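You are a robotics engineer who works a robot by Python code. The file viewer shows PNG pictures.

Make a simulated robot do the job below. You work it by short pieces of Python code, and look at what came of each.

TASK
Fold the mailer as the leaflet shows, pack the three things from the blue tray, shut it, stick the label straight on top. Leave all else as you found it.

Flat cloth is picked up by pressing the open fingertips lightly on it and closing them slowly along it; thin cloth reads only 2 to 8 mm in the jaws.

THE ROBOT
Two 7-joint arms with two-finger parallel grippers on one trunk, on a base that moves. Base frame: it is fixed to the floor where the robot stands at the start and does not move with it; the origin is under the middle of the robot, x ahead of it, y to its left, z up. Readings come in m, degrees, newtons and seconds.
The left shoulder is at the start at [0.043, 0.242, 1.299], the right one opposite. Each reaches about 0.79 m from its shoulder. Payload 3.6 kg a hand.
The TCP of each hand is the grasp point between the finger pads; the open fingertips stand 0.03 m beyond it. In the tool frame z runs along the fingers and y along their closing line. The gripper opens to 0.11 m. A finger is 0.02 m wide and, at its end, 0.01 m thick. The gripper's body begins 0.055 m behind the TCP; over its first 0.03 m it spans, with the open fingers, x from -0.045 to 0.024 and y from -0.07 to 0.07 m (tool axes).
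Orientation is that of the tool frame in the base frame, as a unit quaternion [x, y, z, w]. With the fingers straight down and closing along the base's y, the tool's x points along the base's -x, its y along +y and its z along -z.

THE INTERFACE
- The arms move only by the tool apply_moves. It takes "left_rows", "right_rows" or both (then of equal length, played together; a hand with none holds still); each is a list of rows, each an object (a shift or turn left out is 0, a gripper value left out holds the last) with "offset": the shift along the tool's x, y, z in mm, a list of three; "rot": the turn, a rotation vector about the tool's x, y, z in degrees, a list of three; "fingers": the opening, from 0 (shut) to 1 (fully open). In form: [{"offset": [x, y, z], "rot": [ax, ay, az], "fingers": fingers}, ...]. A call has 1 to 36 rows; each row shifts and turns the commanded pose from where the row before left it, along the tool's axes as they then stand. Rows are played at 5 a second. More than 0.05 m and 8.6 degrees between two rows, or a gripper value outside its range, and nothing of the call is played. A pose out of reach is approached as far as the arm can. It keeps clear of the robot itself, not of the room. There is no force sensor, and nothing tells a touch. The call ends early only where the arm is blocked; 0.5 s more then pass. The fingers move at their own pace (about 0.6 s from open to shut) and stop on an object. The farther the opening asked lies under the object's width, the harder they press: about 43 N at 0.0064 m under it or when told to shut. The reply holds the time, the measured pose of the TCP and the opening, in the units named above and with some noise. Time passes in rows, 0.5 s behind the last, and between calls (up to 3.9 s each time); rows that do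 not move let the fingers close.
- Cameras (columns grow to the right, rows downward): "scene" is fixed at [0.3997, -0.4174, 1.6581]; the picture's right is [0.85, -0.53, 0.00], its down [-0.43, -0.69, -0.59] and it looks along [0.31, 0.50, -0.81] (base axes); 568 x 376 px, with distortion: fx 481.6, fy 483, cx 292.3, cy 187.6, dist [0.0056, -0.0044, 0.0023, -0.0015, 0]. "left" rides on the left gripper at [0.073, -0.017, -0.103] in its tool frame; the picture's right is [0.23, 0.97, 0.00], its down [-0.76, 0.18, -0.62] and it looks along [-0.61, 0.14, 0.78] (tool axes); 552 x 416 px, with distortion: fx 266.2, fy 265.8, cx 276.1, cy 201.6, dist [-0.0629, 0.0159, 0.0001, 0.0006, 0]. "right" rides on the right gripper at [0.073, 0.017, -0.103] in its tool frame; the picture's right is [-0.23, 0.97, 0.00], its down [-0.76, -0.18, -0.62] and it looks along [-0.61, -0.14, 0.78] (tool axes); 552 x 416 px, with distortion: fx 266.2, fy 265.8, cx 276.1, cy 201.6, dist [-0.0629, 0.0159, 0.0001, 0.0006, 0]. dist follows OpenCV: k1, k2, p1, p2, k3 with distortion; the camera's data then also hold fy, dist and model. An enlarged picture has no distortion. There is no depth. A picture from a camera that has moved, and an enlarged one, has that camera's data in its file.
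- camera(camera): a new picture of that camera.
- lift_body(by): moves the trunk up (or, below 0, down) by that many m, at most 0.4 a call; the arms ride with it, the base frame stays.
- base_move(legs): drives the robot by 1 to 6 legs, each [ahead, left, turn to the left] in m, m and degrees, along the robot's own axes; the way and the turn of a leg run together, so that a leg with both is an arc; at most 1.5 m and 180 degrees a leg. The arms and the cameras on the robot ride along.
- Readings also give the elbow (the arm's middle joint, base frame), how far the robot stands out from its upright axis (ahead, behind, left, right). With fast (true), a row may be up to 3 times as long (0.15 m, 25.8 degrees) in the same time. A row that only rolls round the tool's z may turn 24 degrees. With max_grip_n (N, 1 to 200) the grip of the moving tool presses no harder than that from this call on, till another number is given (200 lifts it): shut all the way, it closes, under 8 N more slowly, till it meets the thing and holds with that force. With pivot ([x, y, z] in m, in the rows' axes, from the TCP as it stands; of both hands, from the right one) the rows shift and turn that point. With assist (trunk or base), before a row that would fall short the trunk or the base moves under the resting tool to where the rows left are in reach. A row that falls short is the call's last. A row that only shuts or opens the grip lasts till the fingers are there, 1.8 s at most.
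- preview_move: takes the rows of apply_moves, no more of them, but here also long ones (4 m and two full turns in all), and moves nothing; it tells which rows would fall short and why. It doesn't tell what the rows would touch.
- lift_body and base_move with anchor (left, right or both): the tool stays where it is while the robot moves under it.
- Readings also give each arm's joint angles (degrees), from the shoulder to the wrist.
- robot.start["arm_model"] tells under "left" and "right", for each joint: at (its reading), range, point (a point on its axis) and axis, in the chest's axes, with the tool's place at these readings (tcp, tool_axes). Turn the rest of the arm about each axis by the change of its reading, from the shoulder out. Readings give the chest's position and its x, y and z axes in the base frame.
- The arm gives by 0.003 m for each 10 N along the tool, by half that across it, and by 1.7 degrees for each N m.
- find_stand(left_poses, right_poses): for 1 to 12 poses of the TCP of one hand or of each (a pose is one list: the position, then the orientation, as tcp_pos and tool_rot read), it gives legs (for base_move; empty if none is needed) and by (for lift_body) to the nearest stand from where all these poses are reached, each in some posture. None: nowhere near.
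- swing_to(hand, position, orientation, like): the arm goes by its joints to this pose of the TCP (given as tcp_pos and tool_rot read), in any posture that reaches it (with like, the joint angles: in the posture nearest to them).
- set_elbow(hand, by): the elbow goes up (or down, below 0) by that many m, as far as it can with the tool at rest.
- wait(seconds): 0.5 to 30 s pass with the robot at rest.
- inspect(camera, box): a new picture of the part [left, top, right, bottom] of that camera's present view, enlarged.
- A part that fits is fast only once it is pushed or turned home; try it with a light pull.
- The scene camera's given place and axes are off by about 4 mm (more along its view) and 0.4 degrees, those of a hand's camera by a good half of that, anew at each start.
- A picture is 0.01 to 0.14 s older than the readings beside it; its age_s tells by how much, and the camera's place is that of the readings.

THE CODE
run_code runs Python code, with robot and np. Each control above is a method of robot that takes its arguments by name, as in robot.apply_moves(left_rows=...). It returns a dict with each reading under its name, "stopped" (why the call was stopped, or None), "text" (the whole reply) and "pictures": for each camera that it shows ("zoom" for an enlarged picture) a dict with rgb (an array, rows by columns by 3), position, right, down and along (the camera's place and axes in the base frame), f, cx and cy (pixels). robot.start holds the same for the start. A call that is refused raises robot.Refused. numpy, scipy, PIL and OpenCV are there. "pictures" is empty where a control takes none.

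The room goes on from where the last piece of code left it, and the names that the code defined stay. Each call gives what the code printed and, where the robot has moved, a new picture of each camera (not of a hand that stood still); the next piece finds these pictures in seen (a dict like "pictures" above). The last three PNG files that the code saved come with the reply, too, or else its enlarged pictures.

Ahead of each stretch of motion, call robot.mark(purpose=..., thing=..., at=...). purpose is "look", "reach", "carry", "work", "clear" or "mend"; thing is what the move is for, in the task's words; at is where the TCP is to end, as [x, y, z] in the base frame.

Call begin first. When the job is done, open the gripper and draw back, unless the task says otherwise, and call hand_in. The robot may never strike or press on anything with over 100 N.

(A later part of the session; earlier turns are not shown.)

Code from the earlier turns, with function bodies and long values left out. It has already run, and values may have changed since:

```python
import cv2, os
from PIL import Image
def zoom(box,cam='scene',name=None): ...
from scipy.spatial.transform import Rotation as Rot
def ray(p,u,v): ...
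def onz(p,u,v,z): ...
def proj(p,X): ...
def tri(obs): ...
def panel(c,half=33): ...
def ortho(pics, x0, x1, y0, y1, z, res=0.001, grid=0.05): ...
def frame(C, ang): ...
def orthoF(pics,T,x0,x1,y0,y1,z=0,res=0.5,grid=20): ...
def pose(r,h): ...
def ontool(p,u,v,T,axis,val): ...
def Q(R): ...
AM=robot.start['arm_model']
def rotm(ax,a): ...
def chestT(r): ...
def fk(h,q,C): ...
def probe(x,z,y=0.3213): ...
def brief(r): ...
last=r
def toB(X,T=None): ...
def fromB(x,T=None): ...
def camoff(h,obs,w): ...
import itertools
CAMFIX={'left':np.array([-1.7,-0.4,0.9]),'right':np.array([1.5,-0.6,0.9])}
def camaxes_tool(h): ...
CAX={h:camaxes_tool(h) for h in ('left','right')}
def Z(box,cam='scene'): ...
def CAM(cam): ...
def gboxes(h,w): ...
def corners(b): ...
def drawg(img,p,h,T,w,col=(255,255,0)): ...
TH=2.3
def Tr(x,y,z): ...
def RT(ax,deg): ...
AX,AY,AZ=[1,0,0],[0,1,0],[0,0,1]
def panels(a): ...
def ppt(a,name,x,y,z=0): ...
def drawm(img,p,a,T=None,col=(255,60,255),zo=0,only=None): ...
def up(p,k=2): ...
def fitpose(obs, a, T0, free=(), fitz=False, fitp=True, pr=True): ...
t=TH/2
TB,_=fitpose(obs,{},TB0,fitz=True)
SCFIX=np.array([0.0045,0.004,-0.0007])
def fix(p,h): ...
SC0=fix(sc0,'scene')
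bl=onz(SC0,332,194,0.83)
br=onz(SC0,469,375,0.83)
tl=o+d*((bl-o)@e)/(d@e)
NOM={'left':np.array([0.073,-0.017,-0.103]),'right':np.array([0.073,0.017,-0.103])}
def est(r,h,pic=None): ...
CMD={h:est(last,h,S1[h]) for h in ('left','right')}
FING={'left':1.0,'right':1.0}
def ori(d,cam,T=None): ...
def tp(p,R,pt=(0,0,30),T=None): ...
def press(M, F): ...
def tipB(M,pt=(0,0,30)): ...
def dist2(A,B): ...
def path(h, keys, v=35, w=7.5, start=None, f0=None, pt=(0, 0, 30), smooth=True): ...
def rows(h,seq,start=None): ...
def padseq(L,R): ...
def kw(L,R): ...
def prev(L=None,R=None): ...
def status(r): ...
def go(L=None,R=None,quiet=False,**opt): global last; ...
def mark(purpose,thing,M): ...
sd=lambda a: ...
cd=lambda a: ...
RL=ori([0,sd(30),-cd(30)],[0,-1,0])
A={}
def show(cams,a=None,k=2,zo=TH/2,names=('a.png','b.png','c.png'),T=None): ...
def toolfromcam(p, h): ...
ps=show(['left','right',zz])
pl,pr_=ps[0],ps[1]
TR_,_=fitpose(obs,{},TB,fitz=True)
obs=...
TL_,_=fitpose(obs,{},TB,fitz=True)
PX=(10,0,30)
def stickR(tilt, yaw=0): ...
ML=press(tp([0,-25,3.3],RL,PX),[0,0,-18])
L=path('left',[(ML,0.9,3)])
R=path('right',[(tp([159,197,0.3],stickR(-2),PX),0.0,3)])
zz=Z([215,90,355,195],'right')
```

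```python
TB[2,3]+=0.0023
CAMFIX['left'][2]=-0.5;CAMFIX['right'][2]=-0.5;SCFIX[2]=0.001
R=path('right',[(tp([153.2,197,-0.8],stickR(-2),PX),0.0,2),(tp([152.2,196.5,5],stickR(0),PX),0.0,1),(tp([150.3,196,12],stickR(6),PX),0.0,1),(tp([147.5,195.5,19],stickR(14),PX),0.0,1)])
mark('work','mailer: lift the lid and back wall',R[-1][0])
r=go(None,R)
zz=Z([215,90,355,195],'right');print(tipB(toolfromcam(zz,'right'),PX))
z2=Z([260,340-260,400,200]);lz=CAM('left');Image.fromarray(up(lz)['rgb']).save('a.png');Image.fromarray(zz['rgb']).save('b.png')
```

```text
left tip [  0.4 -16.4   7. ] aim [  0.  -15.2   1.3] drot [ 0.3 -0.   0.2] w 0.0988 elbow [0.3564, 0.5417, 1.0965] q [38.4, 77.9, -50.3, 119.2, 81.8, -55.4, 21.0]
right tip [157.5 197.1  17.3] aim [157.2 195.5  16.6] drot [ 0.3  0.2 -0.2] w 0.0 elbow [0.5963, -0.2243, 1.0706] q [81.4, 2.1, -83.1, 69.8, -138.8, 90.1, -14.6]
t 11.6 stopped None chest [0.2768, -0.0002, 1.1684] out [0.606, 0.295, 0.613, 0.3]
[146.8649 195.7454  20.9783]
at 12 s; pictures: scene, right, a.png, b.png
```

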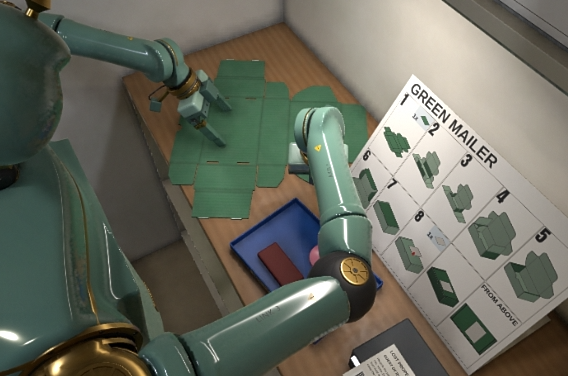

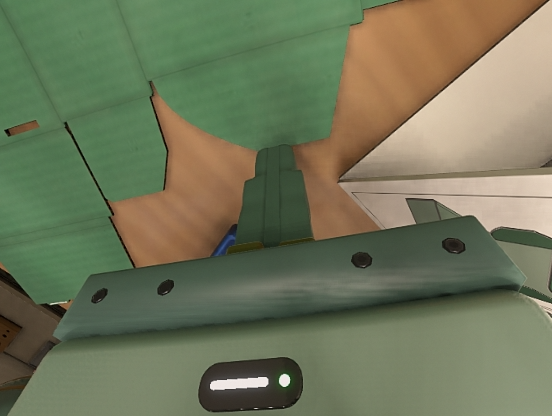

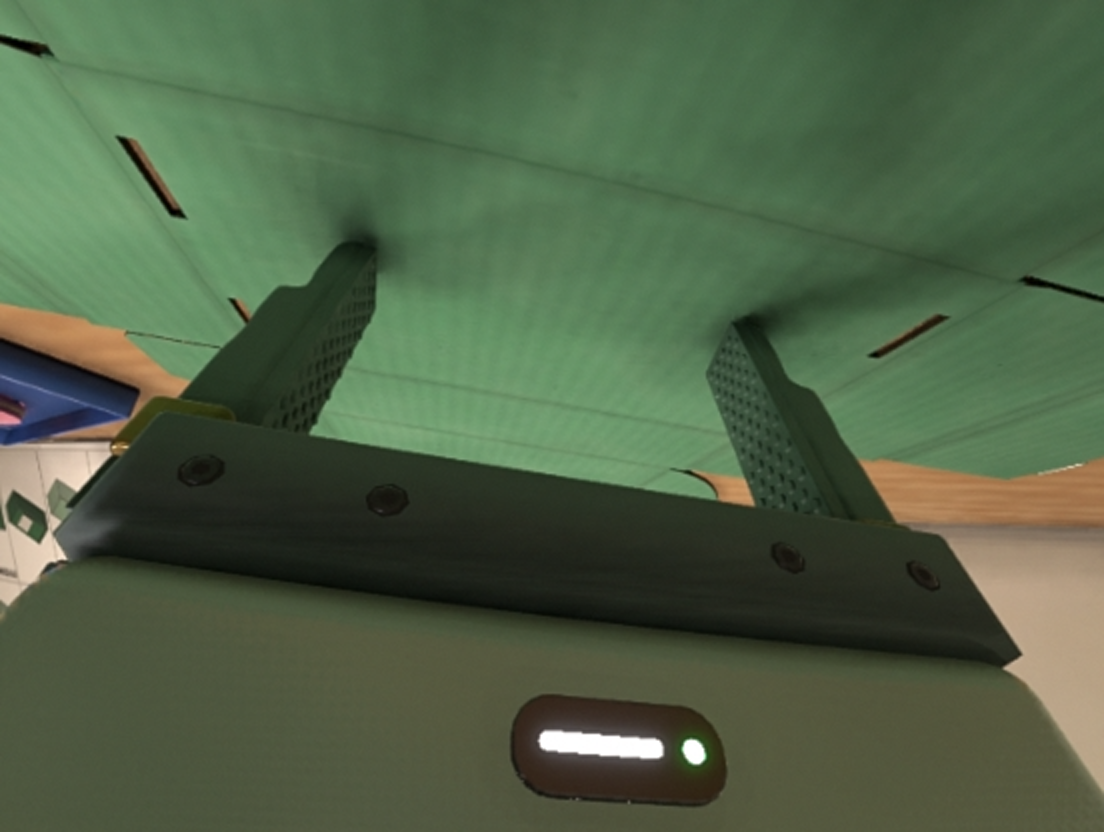

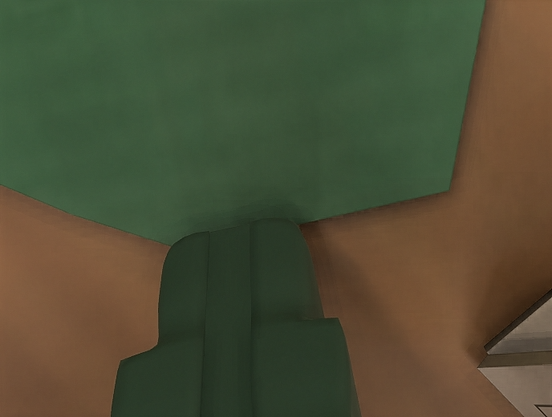

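```python
pr_=up(CAM('right'))
Image.fromarray(drawm(pr_['rgb'].copy(),pr_,{},zo=t)).save('a.png')
Image.fromarray(pr_['rgb']).save('b.png')
sc=Z([160,50,390,230]);Image.fromarray(drawm(up(sc)['rgb'].copy(),up(sc),{},zo=t)).save('c.png')
```

```text
at 12 s; pictures: a.png, b.png, c.png
```

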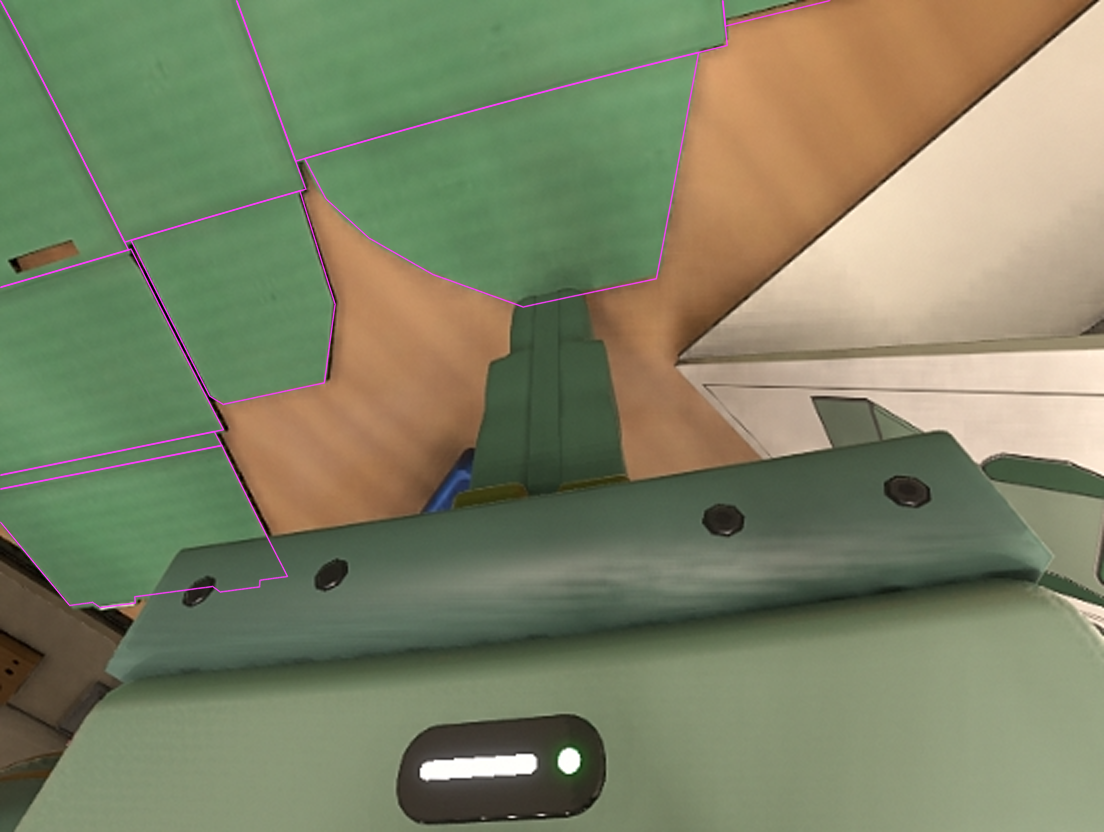

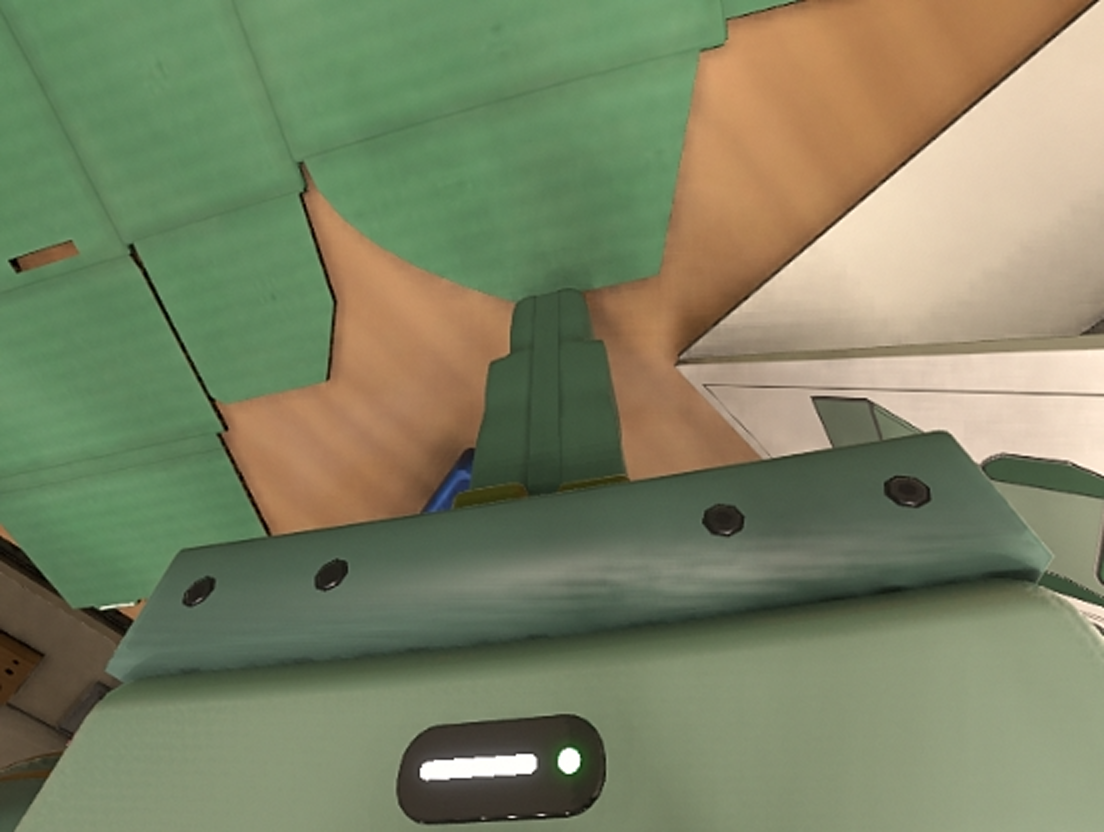

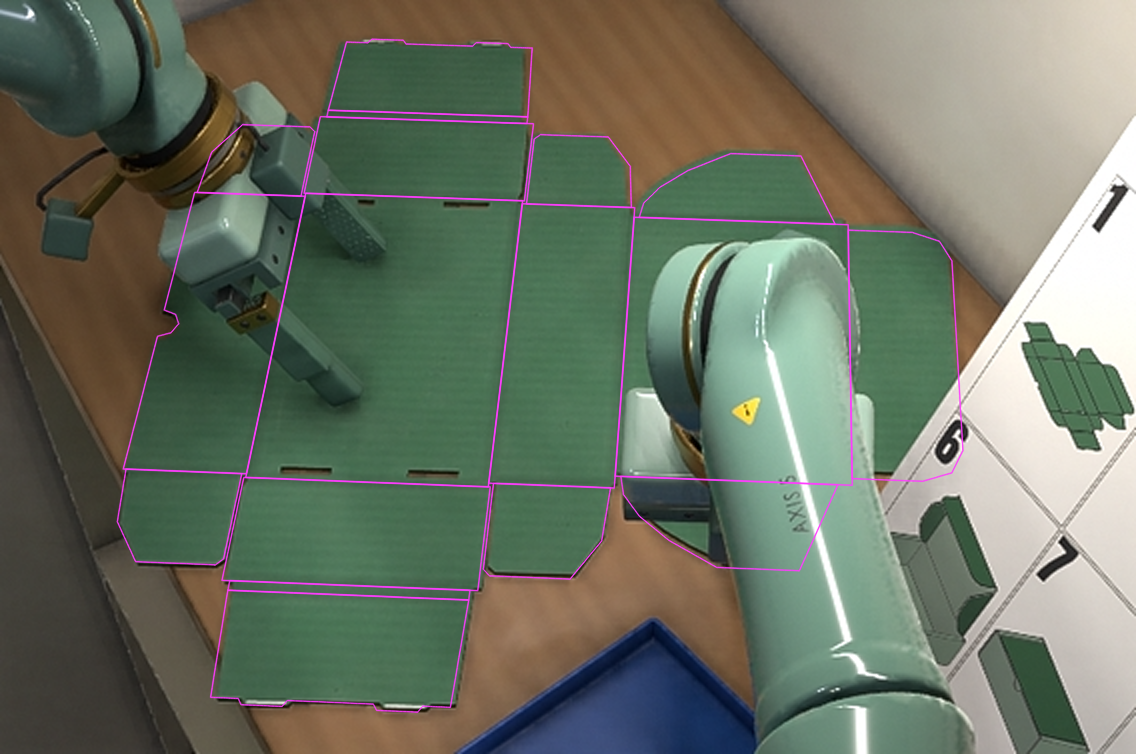

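```python
_path0=path
def path(h,keys,**k):
    # as before, but the finger value steps at the start of each leg
    f=k.get('f0',None);f=FING[h] if f is None else f
    seq=_path0(h,keys,**k);A_=k.get('start',None);A_=CMD[h] if A_ is None else A_
    out=[];i=0;v=k.get('v',35);w=k.get('w',7.5)
    for key in keys:
        if not isinstance(key,tuple):key=(key,)
        if len(key)>1 and key[1] is not None:f=key[1]
        dd,da=dist2(A_,key[0]);n=key[2] if len(key)>2 else max(1,int(np.ceil(max(dd/v,da/w)-1e-6)))
        out+=[(M,f) for M,_ in seq[i:i+n]];i+=n;A_=key[0]
    return out
def padR(al,gam=0,th=0):
    # closing axis in the X-Z plane, camera to +Y; leaning to +X by al; gam: turn in the pad plane; th: fold about X
    z=np.array([-sd(al),0,-cd(al)]);x=np.array([0,1.,0])
    z,x=z*cd(gam)-x*sd(gam),x*cd(gam)+z*sd(gam)
    Rx=rotm(AX,np.radians(th));return ori(Rx@z,Rx@x)
WO=70
PP=(0,WO/2,30)
print(TB[:3,:3].T@padR(0))
R=path('right',[(tp([150,120,30],ori([-0.1,0,-1],[-1,0.7,0]),(0,0,30)),WO/110,5),(tp([170,96,12],padR(3),PP),None,7),(tp([169,96,-0.5],padR(3),PP),None,2)])
prev(None,R)
```

```text
[[-0.  1.  0.]
 [ 1. -0.  0.]
 [ 0.  0. -1.]]
right_rows 14 max step 20.6 7.8
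every row is in reach
at 12 s; pictures: scene
```

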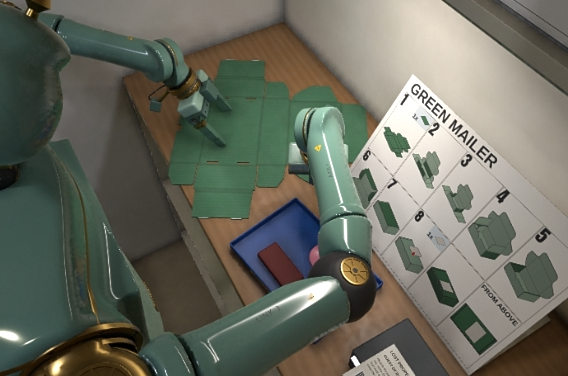

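```python
from matplotlib.path import Path as MPath
_SAMP={}
def psamp(a):
    out={}
    for n,(M,poly) in panels(a).items():
        if n not in _SAMP:
            P=np.array(poly,float);lo,hi=P.min(0),P.max(0)
            G=np.array([(x,y) for x in np.arange(lo[0],hi[0]+.1,5) for y in np.arange(lo[1],hi[1]+.1,5)])
            G=G[MPath(P).contains_points(G)];Pc=np.vstack([P,P[:1]])
            Eg=np.vstack([np.linspace(Pc[i],Pc[i+1],max(2,int(np.linalg.norm(Pc[i+1]-Pc[i])/2))) for i in range(len(P))])
            S=np.vstack([G,Eg]);_SAMP[n]=np.c_[S,np.zeros(len(S)),np.ones(len(S))]
        out[n]=(_SAMP[n]@M.T)[:,:3]/1000@TB[:3,:3].T+TB[:3,3]
    return out
def grid(o,a,b,n=60,m=40): return np.array([o+a*i+b*j for i in np.linspace(0,1,n) for j in np.linspace(0,1,m)])
ENV={'leaflet':grid(bl,br-bl,tl-bl,80,60)}
trayc=[onz(SC0,u,v,0.852) for u,v in ((230,244),(297,198),(383,282),(314,341))]
print(np.array(trayc))
ENV['tray']=np.vstack([np.linspace(trayc[i],trayc[(i+1)%4],80) for i in range(4)])
ENV['lwall']=grid(np.array([0.1,0.648,0.8]),np.array([0.9,-0.03,0]),np.array([0,0,0.6]),60,40)
def boxd(P,M,b):
    Q=(P-M[:3,3])@M[:3,:3]*1000;b=np.array(b,float);c=b.mean(1);hh=(b[:,1]-b[:,0])/2
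    q=np.abs(Q-c)-hh;return (np.linalg.norm(np.maximum(q,0),axis=1)+np.minimum(q.max(1),0)).min()
def gpts(h,M,f):
    P=[]
    for b in gboxes(h,f).values():
        P+=list(itertools.product(*[np.linspace(x[0],x[1],max(2,int((x[1]-x[0])/10)+1)) for x in b]))
    return np.array(P)/1000@M[:3,:3].T+M[:3,3]
def clear(h,M,f,a,lim=10,other=None,skip=()):
    S={**psamp(a),**ENV};out={}
    if other is not None:S['hand']=gpts(*other)
    for gn,b in gboxes(h,f).items():
        zmin=((corners(b)/1000@M[:3,:3].T+M[:3,3])[:,2].min()-TB[2,3])*1000
        if zmin<lim: out[gn+'|table']=round(zmin,1)
        for n,P in S.items():
            if n in skip:continue
            d=boxd(P,M,b)-(TH/2 if n in _SAMP else 0)
            if d<(lim if n!='hand' else 30): out[gn+'|'+n]=round(float(d),1)
    return out
def earfork(th,phi,gam,d,gap,rad=31):
    # tool along the right back ear, tips d from its hinge
    a={'back':th,'ebR':phi}
    return tp(ppt(a,'ebR',d,rad),padR(90-phi,gam,th)),gap/110,a
oth=('left',CMD['left'],0.9)
for k in [(0,42,0,25,20),(0,42,15,22,8),(15,40,25,18,6),(30,32,32,12,6),(50,18,35,8,6),(70,4,35,4,6),(90,0,35,0,6),(105,0,35,0,6),(118,0,35,0,6)]:
    M,f,a=earfork(*k);print(k,tipB(M).round(),toB(M[:3,3]-0.19*M[:3,2]).round(),(M[:3,3]-0.19*M[:3,2]).round(2),clear('right',M,f,a,other=oth))
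    if k[0]>100: print('  left',clear('left',CMD['left'],0.9,a,lim=25,skip=('base',)))
```

```text
Traceback (most recent call last):
  File "code34", line 2, in <module>
    from matplotlib.path import Path as MPath
ModuleNotFoundError: No module named 'matplotlib'
at 12 s; pictures: none, as the robot has not moved
```

```python
_SAMP={}
def psamp(a):
    out={}
    for n,(M,poly) in panels(a).items():
        if n not in _SAMP:
            P=np.array(poly,float);lo,hi=P.min(0),P.max(0)
            G=np.array([(x,y) for x in np.arange(lo[0],hi[0]+.1,5) for y in np.arange(lo[1],hi[1]+.1,5) if cv2.pointPolygonTest(P.astype(np.float32),(float(x),float(y)),False)>=0])
            Pc=np.vstack([P,P[:1]])
            Eg=np.vstack([np.linspace(Pc[i],Pc[i+1],max(2,int(np.linalg.norm(Pc[i+1]-Pc[i])/2))) for i in range(len(P))])
            S=np.vstack([G,Eg]);_SAMP[n]=np.c_[S,np.zeros(len(S)),np.ones(len(S))]
        out[n]=(_SAMP[n]@M.T)[:,:3]/1000@TB[:3,:3].T+TB[:3,3]
    return out
def grid(o,a,b,n=60,m=40): return np.array([o+a*i+b*j for i in np.linspace(0,1,n) for j in np.linspace(0,1,m)])
ENV={'leaflet':grid(bl,br-bl,tl-bl,80,60)}
trayc=[onz(SC0,u,v,0.852) for u,v in ((230,244),(297,198),(383,282),(314,341))]
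print(np.array(trayc))
ENV['tray']=np.vstack([np.linspace(trayc[i],trayc[(i+1)%4],80) for i in range(4)])
ENV['lwall']=grid(np.array([0.1,0.648,0.8]),np.array([0.9,-0.03,0]),np.array([0,0,0.6]),60,40)
def boxd(P,M,b):
    Q=(P-M[:3,3])@M[:3,:3]*1000;b=np.array(b,float);c=b.mean(1);hh=(b[:,1]-b[:,0])/2
    q=np.abs(Q-c)-hh;return (np.linalg.norm(np.maximum(q,0),axis=1)+np.minimum(q.max(1),0)).min()
def gpts(h,M,f):
    P=[]
    for b in gboxes(h,f).values():
        P+=list(itertools.product(*[np.linspace(x[0],x[1],max(2,int((x[1]-x[0])/10)+1)) for x in b]))
    return np.array(P)/1000@M[:3,:3].T+M[:3,3]
def clear(h,M,f,a,lim=10,other=None,skip=()):
    S={**psamp(a),**ENV};out={}
    if other is not None:S['hand']=gpts(*other)
    for gn,b in gboxes(h,f).items():
        zmin=((corners(b)/1000@M[:3,:3].T+M[:3,3])[:,2].min()-TB[2,3])*1000
        if zmin<lim: out[gn+'|table']=round(float(zmin),1)
        for n,P in S.items():
            if n in skip:continue
            d=boxd(P,M,b)-(TH/2 if n in _SAMP else 0)
            if d<(lim if n!='hand' else 30): out[gn+'|'+n]=round(float(d),1)
    return out
def earfork(th,phi,gam,d,gap,rad=31):
    # tool along the right back ear, tips d from its hinge
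    a={'back':th,'ebR':phi}
    return tp(ppt(a,'ebR',d,rad),padR(90-phi,gam,th)),gap/110,a
oth=('left',CMD['left'],0.9)
for k in [(0,42,0,25,20),(0,42,15,22,8),(15,40,25,18,6),(30,32,32,12,6),(50,18,35,8,6),(70,4,35,4,6),(90,0,35,0,6),(105,0,35,0,6),(118,0,35,0,6)]:
    M,f,a=earfork(*k);print(k,tipB(M).round(),toB(M[:3,3]-0.19*M[:3,2]).round(),(M[:3,3]-0.19*M[:3,2]).round(2),clear('right',M,f,a,other=oth))
    if k[0]>100: print('  left',clear('left',CMD['left'],0.9,a,lim=25,skip=('base',)))
```

```text
[[ 0.5433  0.0355  0.852 ]
 [ 0.7083  0.0582  0.852 ]
 [ 0.7424 -0.1802  0.852 ]
 [ 0.5776 -0.2035  0.852 ]]
(0, 42, 0, 25, 20) [124.  95.  18.] [287.  95. 165.] [0.61 0.02 1.  ] {'tip+|table': 3.0, 'tip+|ebR': 8.8, 'fin+|ebR': 8.8, 'tip-|ebR': 8.9, 'fin-|ebR': 8.9}
(0, 42, 15, 22, 8) [121.  95.  16.] [279. 152. 158.] [ 0.66 -0.    0.99] {'tip+|table': 3.7, 'tip+|ebR': 2.8, 'fin+|ebR': 2.8, 'tip-|ebR': 2.8, 'fin-|ebR': 2.8, 'rail|tray': 1.0}
(15, 40, 25, 18, 6) [119.  91.  20.] [272. 148. 168.] [0.66 0.01 1.  ] {'tip+|ebR': 1.8, 'fin+|ebR': 1.8, 'tip-|ebR': 1.9, 'fin-|ebR': 1.9}
(30, 32, 32, 12, 6) [115.  88.  22.] [273. 139. 166.] [0.65 0.01 1.  ] {'tip+|back': 6.2, 'tip+|ebR': 1.8, 'fin+|ebR': 1.8, 'tip-|back': 6.2, 'tip-|ebR': 1.8, 'fin-|ebR': 1.8}
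(50, 18, 35, 8, 6) [113.  82.  26.] [284. 120. 159.] [0.63 0.01 0.99] {'tip+|back': 2.6, 'tip+|ebR': 1.8, 'fin+|ebR': 1.8, 'tip-|back': 2.6, 'tip-|ebR': 1.8, 'fin-|ebR': 1.8}
(70, 4, 35, 4, 6) [109.  74.  30.] [289. 106. 153.] [0.62 0.02 0.98] {'tip+|back': 1.9, 'tip+|ebR': 1.8, 'fin+|ebR': 1.8, 'tip-|back': 1.8, 'tip-|ebR': 1.8, 'fin-|ebR': 1.8, 'cam|dR': 8.4}
(90, 0, 35, 0, 6) [105.  64.  32.] [285.  64. 158.] [0.58 0.04 0.99] {'tip+|back': 1.9, 'tip+|ebR': 1.9, 'fin+|ebR': 1.8, 'tip-|back': 1.8, 'tip-|ebR': 1.8, 'fin-|ebR': 1.8, 'cam|dR': 5.0}
(105, 0, 35, 0, 6) [105.  56.  31.] [285.  23. 153.] [0.55 0.07 0.98] {'tip+|back': 1.8, 'tip+|ebR': 1.8, 'fin+|ebR': 1.8, 'tip-|back': 1.9, 'tip-|ebR': 1.8, 'fin-|ebR': 1.8, 'cam|dR': 5.0}
  left {'tip+|table': -3.7, 'fin+|table': 19.7, 'tip-|table': -3.7, 'fin-|table': 19.7}
(118, 0, 35, 0, 6) [105.  49.  29.] [285. -10. 140.] [0.52 0.09 0.97] {'tip+|back': 1.9, 'tip+|ebR': 1.8, 'fin+|ebR': 1.8, 'tip-|back': 1.8, 'tip-|ebR': 1.8, 'fin-|ebR': 1.8, 'cam|dR': 5.0}
  left {'tip+|table': -3.7, 'fin+|table': 19.7, 'tip-|table': -3.7, 'fin-|table': 19.7}
at 12 s; pictures: none, as the robot has not moved
```

```python
R=path('right',[(tp([150,120,30],ori([-0.1,0,-1],[-1,0.7,0]),(0,0,30)),WO/110,5),(tp([170,96,12],padR(3),PP),None,7),(tp([168.5,96,-0.5],padR(3),PP),None,2)])
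ks=[(tp([156,96,32],padR(30),PP),None,4)]+[earfork(*k)[:2] for k in [(0,42,0,25,20),(15,40,25,18,6),(30,32,31,12,6),(50,18,31,8,6),(70,4,31,5,6),(90,0,31,4,6),(118,0,31,4,6)]]
R2=path('right',ks,start=R[-1][0],w=8.5)
def prevlong(h,seq,step=2):
    s=seq[step-1::step]+[seq[-1]];print(len(s),robot.preview_move(**{h+'_rows':rows(h,s)})['text'])
prevlong('right',R+R2)
mark('mend','mailer: pad to the edge of the back wall ear',R[-1][0])
r=go(None,R)
zz=Z([255,90,415,210],'right');print(tipB(toolfromcam(zz,'right'),PP))
ps=show(['right',zz])
```

```text
20 right hand would fall short: row 16, 17, 18, 19, 20 (row 16: joint 5 at its end (1 is at the shoulder); short by 0.004 m and 8.0 degrees; another posture of the arm reaches the last pose; with assist the robot looks for a place from which the rows are in reach)
left tip [ -0.6 -15.5   7.7] aim [  0.  -15.2   1.3] drot [ 0.3 -0.   0.2] w 0.0988 elbow [0.3564, 0.5417, 1.0965] q [38.3, 77.7, -50.4, 118.9, 81.6, -55.3, 20.9]
right tip [132.8  98.1   2.3] aim [133.5  96.    1.3] drot [ 0.1  0.1 -0.3] w 0.0702 elbow [0.5768, -0.1219, 1.083] q [82.1, -17.0, -88.4, 54.0, -138.8, 99.5, 75.9]
t 15.6 stopped None chest [0.2784, 0.0003, 1.1713] out [0.549, 0.295, 0.612, 0.309]
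[168.1808  97.4253  -0.1826]
at 16 s; pictures: scene, right, a.png, b.png
```

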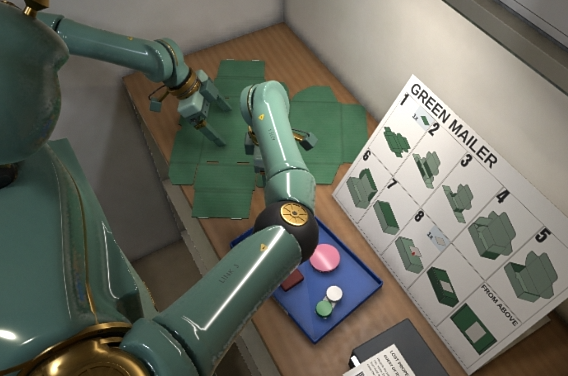

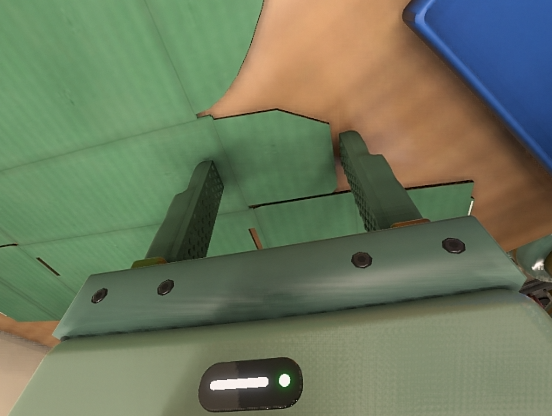

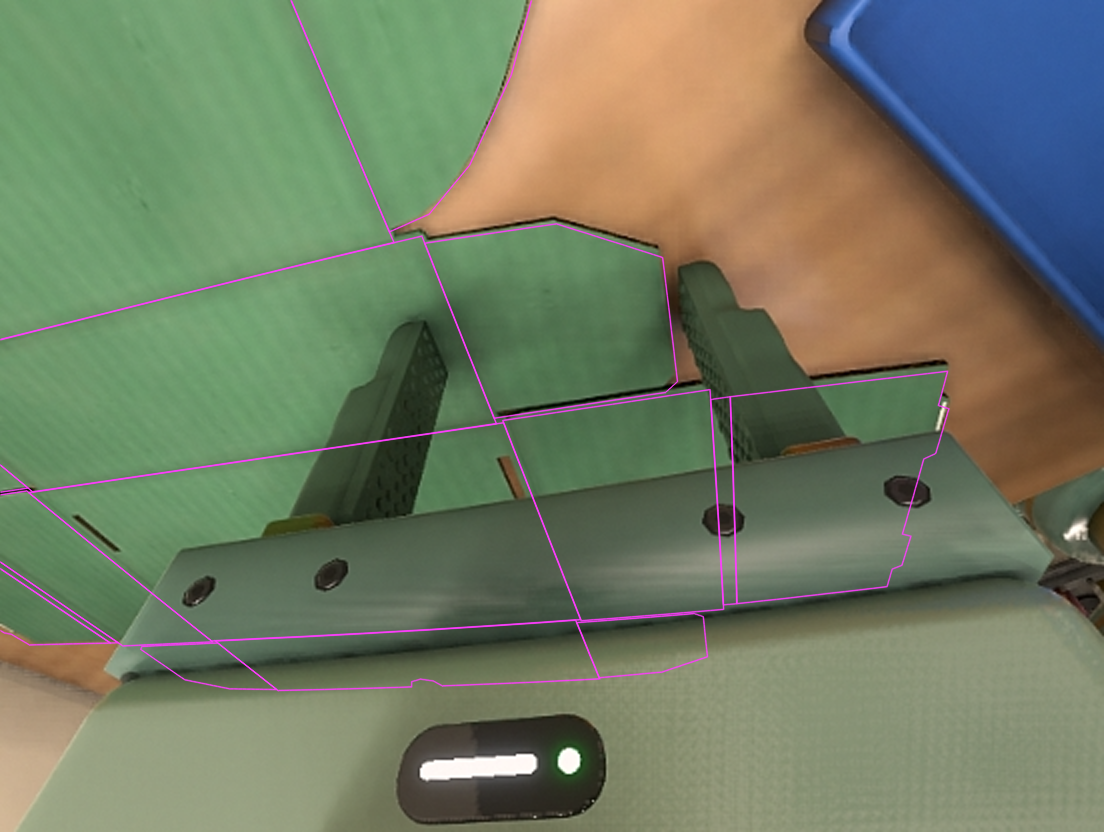

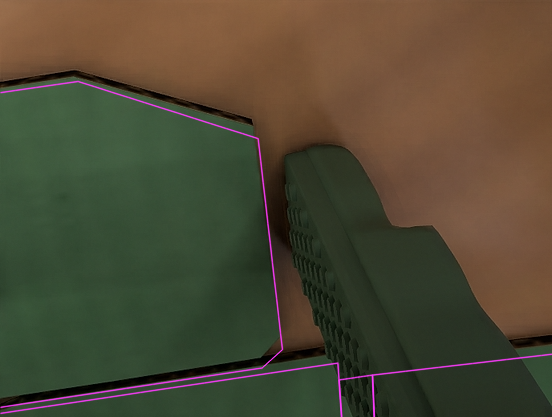

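```python
def jac(T,pts,axs):
    return np.vstack([np.cross(axs,T[:3,3]-pts).T,axs.T])
def swivel(pts):
    s,e,w=pts[1],pts[3],pts[5];n=(w-s)/np.linalg.norm(w-s);u=e-s;u-=n*(u@n)
    dn=np.array([0,0,-1.]);dn-=n*(dn@n);dn/=np.linalg.norm(dn)
    return np.degrees(np.arctan2(np.cross(dn,u)@n,dn@u))
def ik(h,M,q0,C,sw=None,it=60):
    q=np.array(q0,float)
    for _ in range(it):
        T,pts,axs=fk(h,q,C)
        e=np.r_[M[:3,3]-T[:3,3],Rot.from_matrix(M[:3,:3]@T[:3,:3].T).as_rotvec()];J=jac(T,pts,axs)
        if sw is not None:
            s0=swivel(pts);g=[]
            for i in range(7):
                q2=q.copy();q2[i]+=0.1;g.append((swivel(fk(h,q2,C)[1])-s0)/0.1 if i<4 else 0)
            J=np.vstack([J,np.array(g)*0.2]);e=np.r_[e,np.radians((sw-s0+180)%360-180)*0.2]
        if np.linalg.norm(e)<1e-4:break
        dq=np.degrees(J.T@np.linalg.solve(J@J.T+1e-4*np.eye(len(e)),e));q+=dq*min(1,15/np.abs(dq).max())
    return q,np.linalg.norm(e),pts
def trace(h,seq,q0=None,sw=None,every=3):
    C=chestT(last);q=np.array(last[h+'_joint angles']) if q0 is None else q0;rg=np.array(AM[h]['range'])
    s0=swivel(fk(h,q,C)[1])
    for i,(M,f) in enumerate(seq):
        s=None if sw is None else s0+np.clip(sw-s0,-6*(i+1),6*(i+1))
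        q,e,pts=ik(h,M,q,C,s);bad=[j+1 for j in range(7) if not rg[j,0]<q[j]<rg[j,1]]
        if i%every==0 or i==len(seq)-1: print(i,q.round(),'sw',round(swivel(pts)),'elb',pts[3].round(2),'BAD' if e>2e-3 else '',bad or '')
    return q
for sw in (None,-60,-100):
    print('sw',sw);trace('right',R2,sw=sw,every=4)
```

```text
sw None
0 [  82.  -11.  -86.   66. -141.   97.   83.] sw -75 elb [ 0.59 -0.15  1.08]  
4 [  72.    4.  -82.   93. -158.   78.  101.] sw -66 elb [ 0.58 -0.23  1.03]  
8 [  66.   10.  -81.   92. -147.   53.   91.] sw -65 elb [ 0.56 -0.27  1.  ]  
12 [  70.   10.  -88.   92. -146.   45.   74.] sw -71 elb [ 0.57 -0.27  1.02]  
16 [  71.   11.  -94.   96. -167.   40.   67.] sw -76 elb [ 0.57 -0.27  1.02]  [5]
20 [  76.    6. -102.   98. -184.   51.   57.] sw -82 elb [ 0.58 -0.25  1.04]  [5]
24 [  81.   -5. -114.   98. -202.   76.   46.] sw -92 elb [ 0.59 -0.19  1.06]  [5]
sw -60
0 [  80.  -11.  -83.   66. -146.  100.   80.] sw -71 elb [ 0.58 -0.15  1.07]  
4 [  68.    3.  -77.   93. -162.   82.   96.] sw -60 elb [ 0.57 -0.23  1.01]  
8 [  63.    9.  -78.   92. -149.   56.   87.] sw -60 elb [ 0.55 -0.26  0.99]  
12 [  62.    9.  -78.   92. -149.   52.   64.] sw -60 elb [ 0.55 -0.26  0.98]  
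16 [  60.   10.  -81.   96. -164.   46.   48.] sw -60 elb [ 0.54 -0.27  0.97]  [5]
20 [  60.    8.  -85.   98. -182.   55.   32.] sw -60 elb [ 0.54 -0.25  0.97]  [5]
24 [  59.    1.  -93.   98. -209.   74.   19.] sw -60 elb [ 0.54 -0.22  0.96]  [5]
sw -100
0 [  86.  -11.  -92.   66. -133.   91.   86.] sw -83 elb [ 0.59 -0.15  1.1 ]  
4 [  95.    2. -107.   93. -138.   54.  128.] sw -100 elb [ 0.61 -0.22  1.14]  
8 [  90.    7. -111.   92. -142.   30.  128.] sw -100 elb [ 0.61 -0.25  1.11]  
12 [  90.    7. -112.   92. -149.   28.  110.] sw -100 elb [ 0.6  -0.25  1.11]  
16 [  88.    6. -114.   96. -179.   33.  104.] sw -100 elb [ 0.6  -0.25  1.1 ]  [5]
20 [  88.    2. -115.   98. -187.   49.   78.] sw -100 elb [ 0.6  -0.23  1.1 ]  [5]
24 [  87.   -7. -119.   98. -200.   76.   53.] sw -100 elb [ 0.59 -0.18  1.09]  [5]
at 16 s; pictures: none, as the robot has not moved
```

```python
def variant(ks_):
    ks=[(tp([156,96,32],padR(30),PP),None,4)]+[earfork(*k)[:2] for k in ks_]
    S=path('right',ks,w=8.5);return S
V={'a':[(0,42,0,25,20),(15,40,25,18,6),(30,30,33,12,6),(50,12,36,8,6),(70,-8,36,7,6),(90,-20,36,7,6),(118,-30,36,7,6)],
   'b':[(0,42,0,25,20),(15,40,25,18,6),(30,30,33,12,6),(50,10,36,8,6),(70,-12,36,7,6),(90,-30,36,7,6),(118,-45,36,7,6)]}
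for n,v in V.items():
    S=variant(v);print(n,len(S));trace('right',S,every=4);print(robot.preview_move(right_rows=rows('right',S))['text'])
    for k in v[2:]:
        M,f,a=earfork(*k);print(k,{x:y for x,y in clear('right',M,f,a,other=oth).items() if not x.endswith(('ebR','back'))})
```

```text
a 27
0 [  82.  -11.  -86.   66. -141.   97.   83.] sw -75 elb [ 0.59 -0.15  1.08]  
4 [  72.    4.  -82.   93. -158.   78.  101.] sw -66 elb [ 0.58 -0.23  1.03]  
8 [  66.   10.  -81.   92. -147.   53.   91.] sw -65 elb [ 0.56 -0.27  1.  ]  
12 [  70.   11.  -87.   89. -135.   41.   66.] sw -72 elb [ 0.57 -0.27  1.02]  
16 [  73.   12.  -93.   91. -139.   31.   53.] sw -78 elb [ 0.58 -0.28  1.03]  
20 [  82.   10. -104.   90. -137.   21.   38.] sw -90 elb [ 0.59 -0.27  1.07]  
24 [  93.    3. -113.   93. -147.   31.   29.] sw -102 elb [ 0.61 -0.23  1.12]  
26 [  98.   -3. -117.   94. -152.   39.   25.] sw -109 elb [ 0.61 -0.2   1.15]  
every row is in reach
(30, 30, 33, 12, 6) {}
(50, 12, 36, 8, 6) {'rail|tray': 9.0}
(70, -8, 36, 7, 6) {}
(90, -20, 36, 7, 6) {}
(118, -30, 36, 7, 6) {}
b 28
0 [  82.  -11.  -86.   66. -141.   97.   83.] sw -75 elb [ 0.59 -0.15  1.08]  
4 [  72.    4.  -82.   93. -158.   78.  101.] sw -66 elb [ 0.58 -0.23  1.03]  
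8 [  66.   10.  -81.   92. -147.   53.   91.] sw -65 elb [ 0.56 -0.27  1.  ]  
12 [  70.   11.  -87.   89. -135.   41.   65.] sw -72 elb [ 0.57 -0.27  1.02]  
16 [  74.   12.  -94.   90. -134.   27.   49.] sw -79 elb [ 0.58 -0.28  1.03]  
20 [  89.    8. -113.   87. -115.    7.   29.] sw -102 elb [ 0.6  -0.26  1.1 ]  
24 [ 109.   -7. -136.   85. -108.   -7.   31.] sw -134 elb [ 0.6  -0.18  1.2 ]  
27 [ 121.  -21. -144.   86. -112.   -3.   31.] sw -153 elb [ 0.57 -0.11  1.25]  
every row is in reach
(30, 30, 33, 12, 6) {}
(50, 10, 36, 8, 6) {'rail|tray': 6.4, 'body|tray': 8.3}
(70, -12, 36, 7, 6) {}
(90, -30, 36, 7, 6) {}
(118, -45, 36, 7, 6) {}
at 16 s; pictures: scene
```

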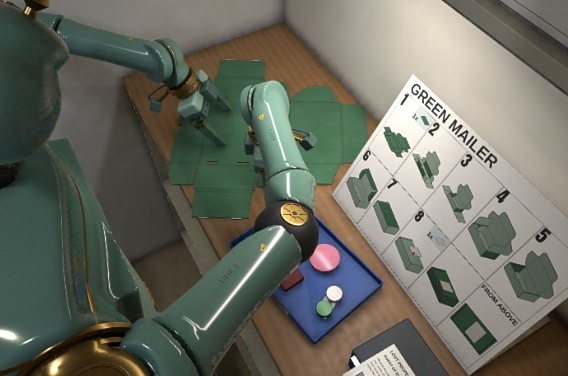

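```python
def earP(phi,al,over=0.8): return tp([104.3+60*cd(phi)-over,96.5,60*sd(phi)-0.3],padR(al),PP)
R=path('right',[(earP(0,3),None,2),(earP(0,3),64/110,2),(earP(7,6),None,1),(earP(15,13),None,1),(earP(22,20),None,1)])
mark('work','mailer: lift the back wall ear',R[-1][0])
r=go(None,R,max_grip_n=3)
ps=show(['right',Z([230,70,415,210],'right')],{'ebR':22})
```

```text
left tip [ -0.9 -15.5   7.8] aim [  0.  -15.2   1.3] drot [0.3 0.1 0.2] w 0.0988 elbow [0.3564, 0.5417, 1.0965] q [38.3, 77.7, -50.4, 118.9, 81.5, -55.3, 20.9]
right tip [126.1  98.2  33.9] aim [126.2  96.5  34.1] drot [ 0.3  0.1 -0.2] w 0.0635 elbow [0.5889, -0.1889, 1.0713] q [80.8, -4.7, -85.7, 78.0, -144.4, 87.9, 92.0]
t 23.0 stopped None chest [0.2784, 0.0003, 1.1714] out [0.529, 0.295, 0.612, 0.3]
at 23 s; pictures: scene, right, a.png, b.png
```

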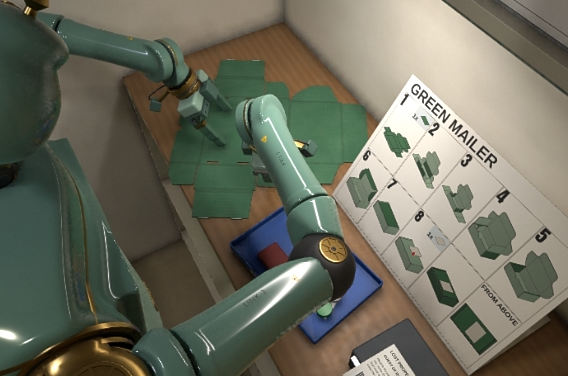

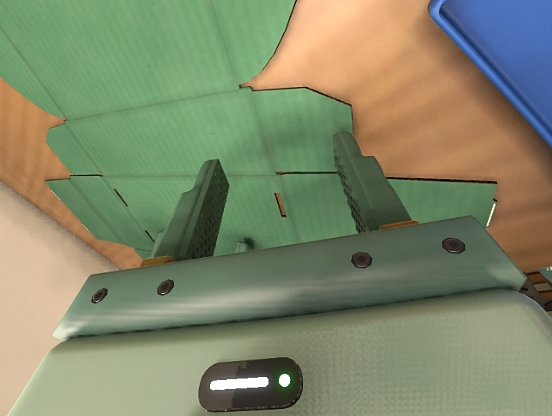

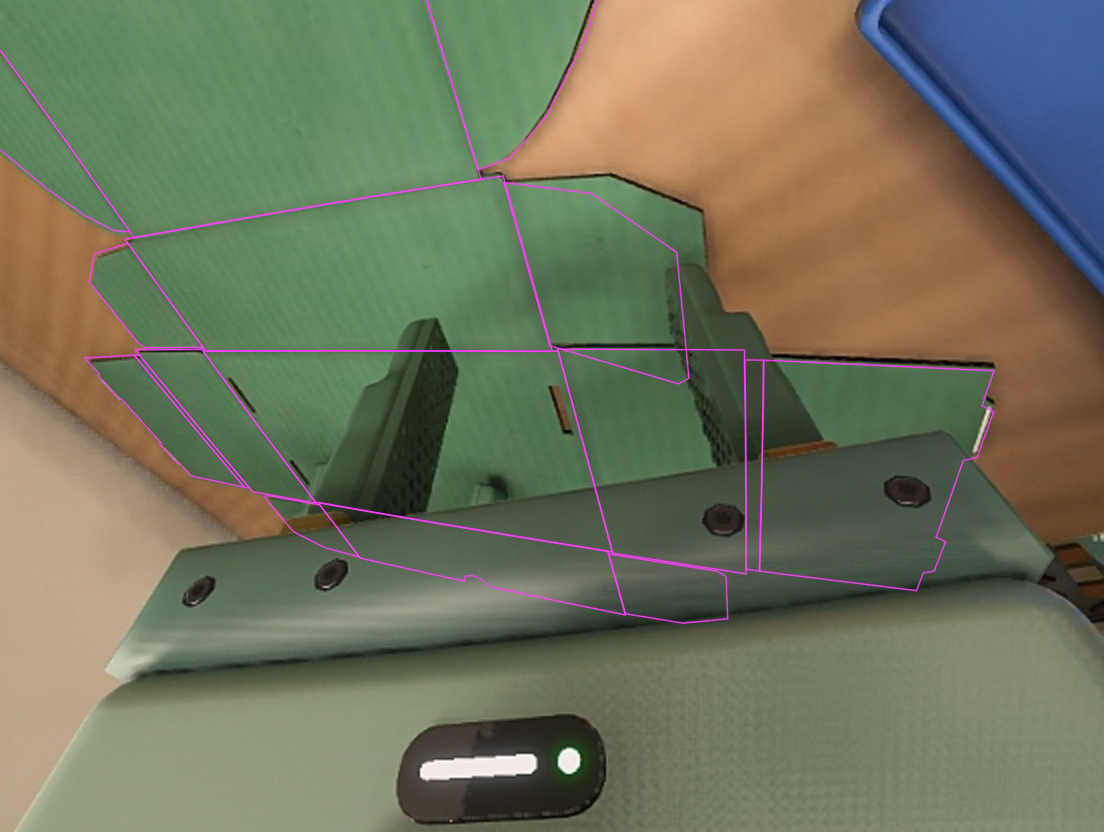

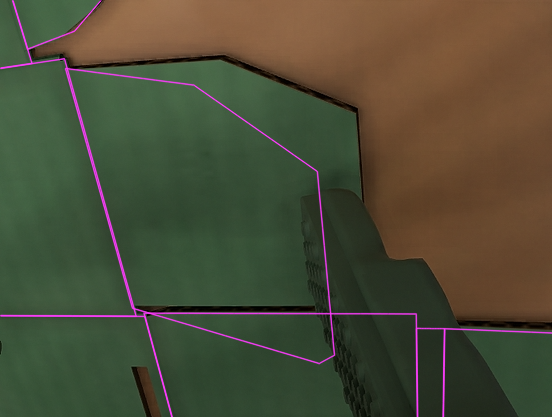

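```python
WO=96;PP=(0,WO/2,30)
R=path('right',[(tp([169,96,6],padR(6),PP),WO/110,3),(tp([167.5,96,-1.2],padR(2),PP),None,2),(tp([161.5,96,-1.0],padR(2),PP),None,2)])
mark('mend','mailer: pad to the edge of the back wall ear',R[-1][0])
r=go(None,R,max_grip_n=200)
zz=Z([300,90,420,180],'right');print(tipB(toolfromcam(zz,'right'),PP))
ps=show(['right',zz],{})
```

```text
left tip [ -0.8 -15.3   7.8] aim [  0.  -15.2   1.3] drot [0.3 0.1 0.2] w 0.0988 elbow [0.3564, 0.5417, 1.0965] q [38.3, 77.6, -50.4, 118.8, 81.5, -55.3, 20.8]
right tip [116.9  99.3   1.8] aim [113.5  96.    0.7] drot [-0.1 -0.3 -0.1] w 0.0966 elbow [0.5616, -0.0888, 1.094] q [83.8, -23.8, -90.8, 40.3, -133.3, 97.5, 70.2]
t 24.7 stopped None chest [0.2779, -0.0, 1.1715] out [0.562, 0.295, 0.612, 0.313]
[165.5195  97.7737   0.222 ]
at 25 s; pictures: scene, right, a.png, b.png
```

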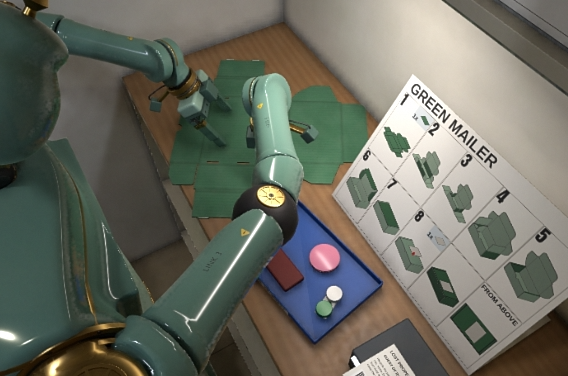

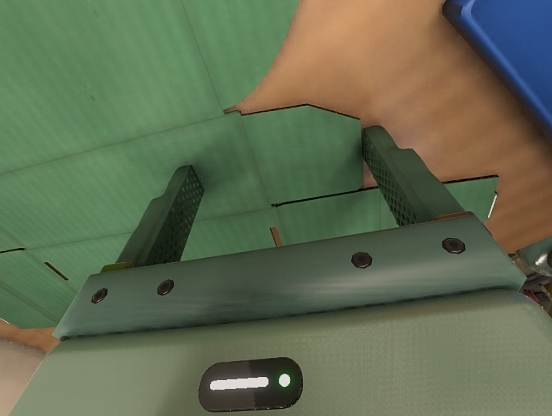

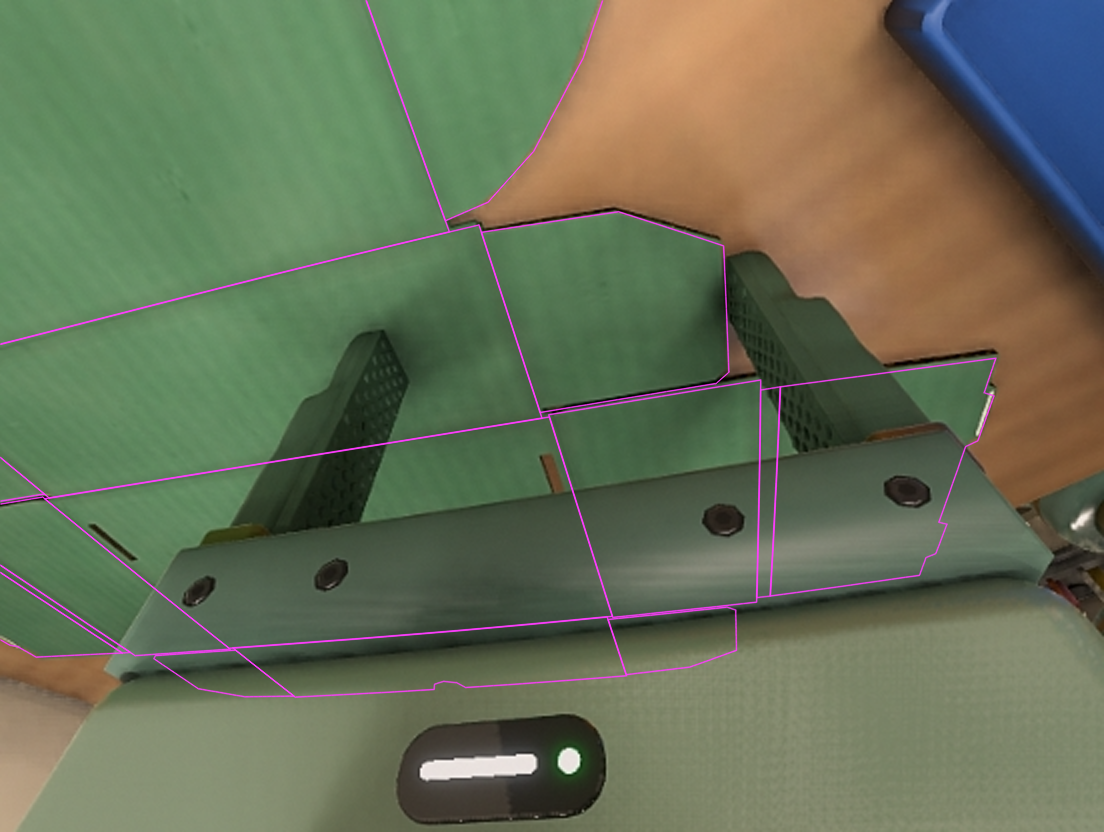

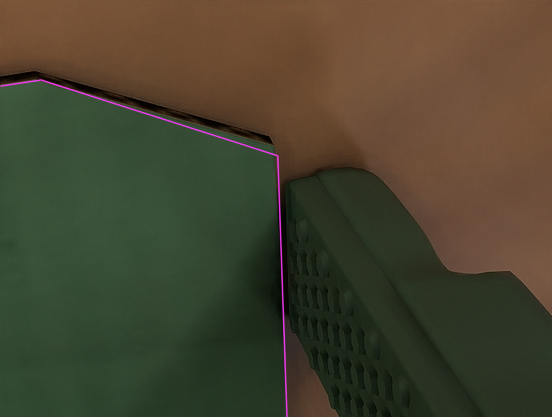

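```python
WO=90;PP=(0,WO/2,30)
R=[(CMD['right'],WO/110)]
r=go(None,R)
zz=Z([300,90,420,180],'right');print(tipB(toolfromcam(zz,'right'),PP))
ps=show([Z([230,70,415,210],'right'),zz],{})
```

```text
left tip [ -0.4 -16.4   7. ] aim [  0.  -15.2   1.3] drot [0.3 0.1 0.3] w 0.0988 elbow [0.3559, 0.5386, 1.0993] q [38.3, 77.6, -50.4, 118.7, 81.6, -55.3, 20.8]
right tip [117.6  99.    1. ] aim [113.5  96.    0.7] drot [ 0.  -0.3 -0.1] w 0.0907 elbow [0.56, -0.0896, 1.0943] q [83.8, -23.6, -90.9, 40.8, -133.4, 97.5, 70.5]
t 25.3 stopped None chest [0.2755, 0.0, 1.1701] out [0.561, 0.295, 0.612, 0.313]
[163.8098  98.8211  -1.8304]
at 25 s; pictures: scene, right, a.png, b.png
```

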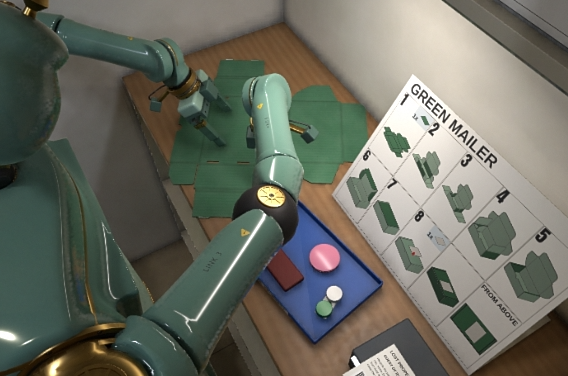

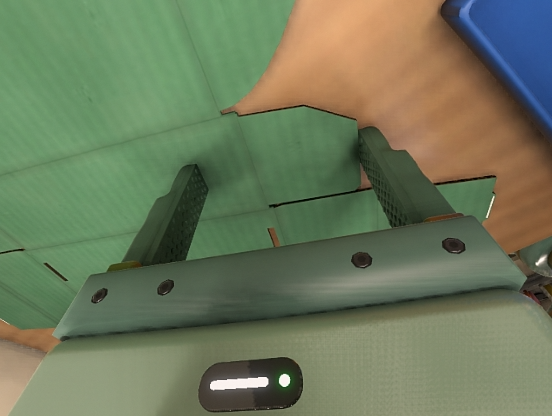

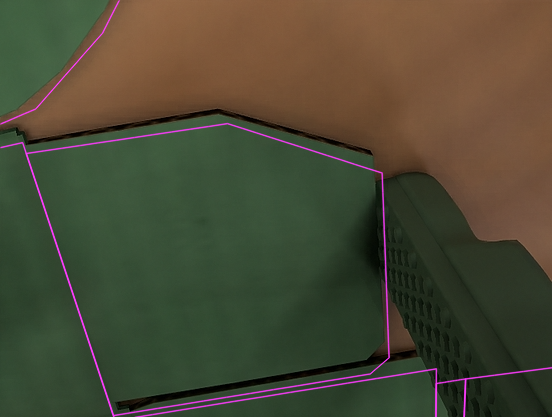

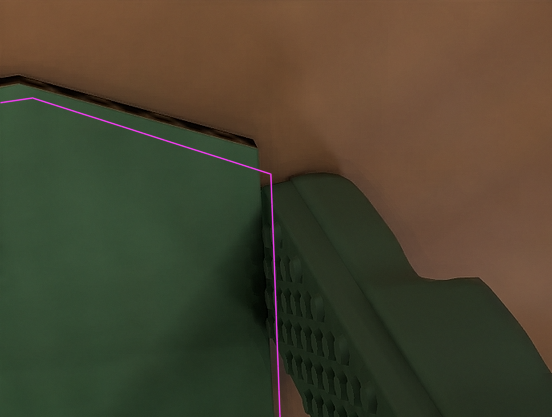

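```python
print(tipB(CMD['right'],PP))
P0=tipB(CMD['right'],PP)
R=path('right',[(tp(P0+[-0.6,0,3.5],padR(2.5),PP),None,2),(tp(P0+[-1.4,0,8],padR(4),PP),None,2)])
mark('work','mailer: lift the back wall ear',R[-1][0])
r=go(None,R)
zz=Z([300,90,420,180],'right');print(tipB(toolfromcam(zz,'right'),PP))
ps=show([Z([230,70,415,210],'right'),zz],{})
```

```text
[158.5018  96.      -0.8953]
left tip [ -0.9 -16.2   6.6] aim [  0.  -15.2   1.3] drot [0.3 0.1 0.4] w 0.0986 elbow [0.3579, 0.5413, 1.0977] q [38.3, 77.7, -50.4, 118.8, 81.6, -55.3, 20.9]
right tip [116.9  98.9  11.1] aim [112.2  96.   10.2] drot [ 0.2 -0.4  0.1] w 0.0902 elbow [0.5711, -0.0997, 1.095] q [84.6, -21.0, -90.2, 46.5, -134.0, 97.0, 73.4]
t 26.6 stopped None chest [0.276, 0.0, 1.17] out [0.559, 0.295, 0.612, 0.312]
[162.5212  98.0103   8.0336]
at 27 s; pictures: scene, right, a.png, b.png
```

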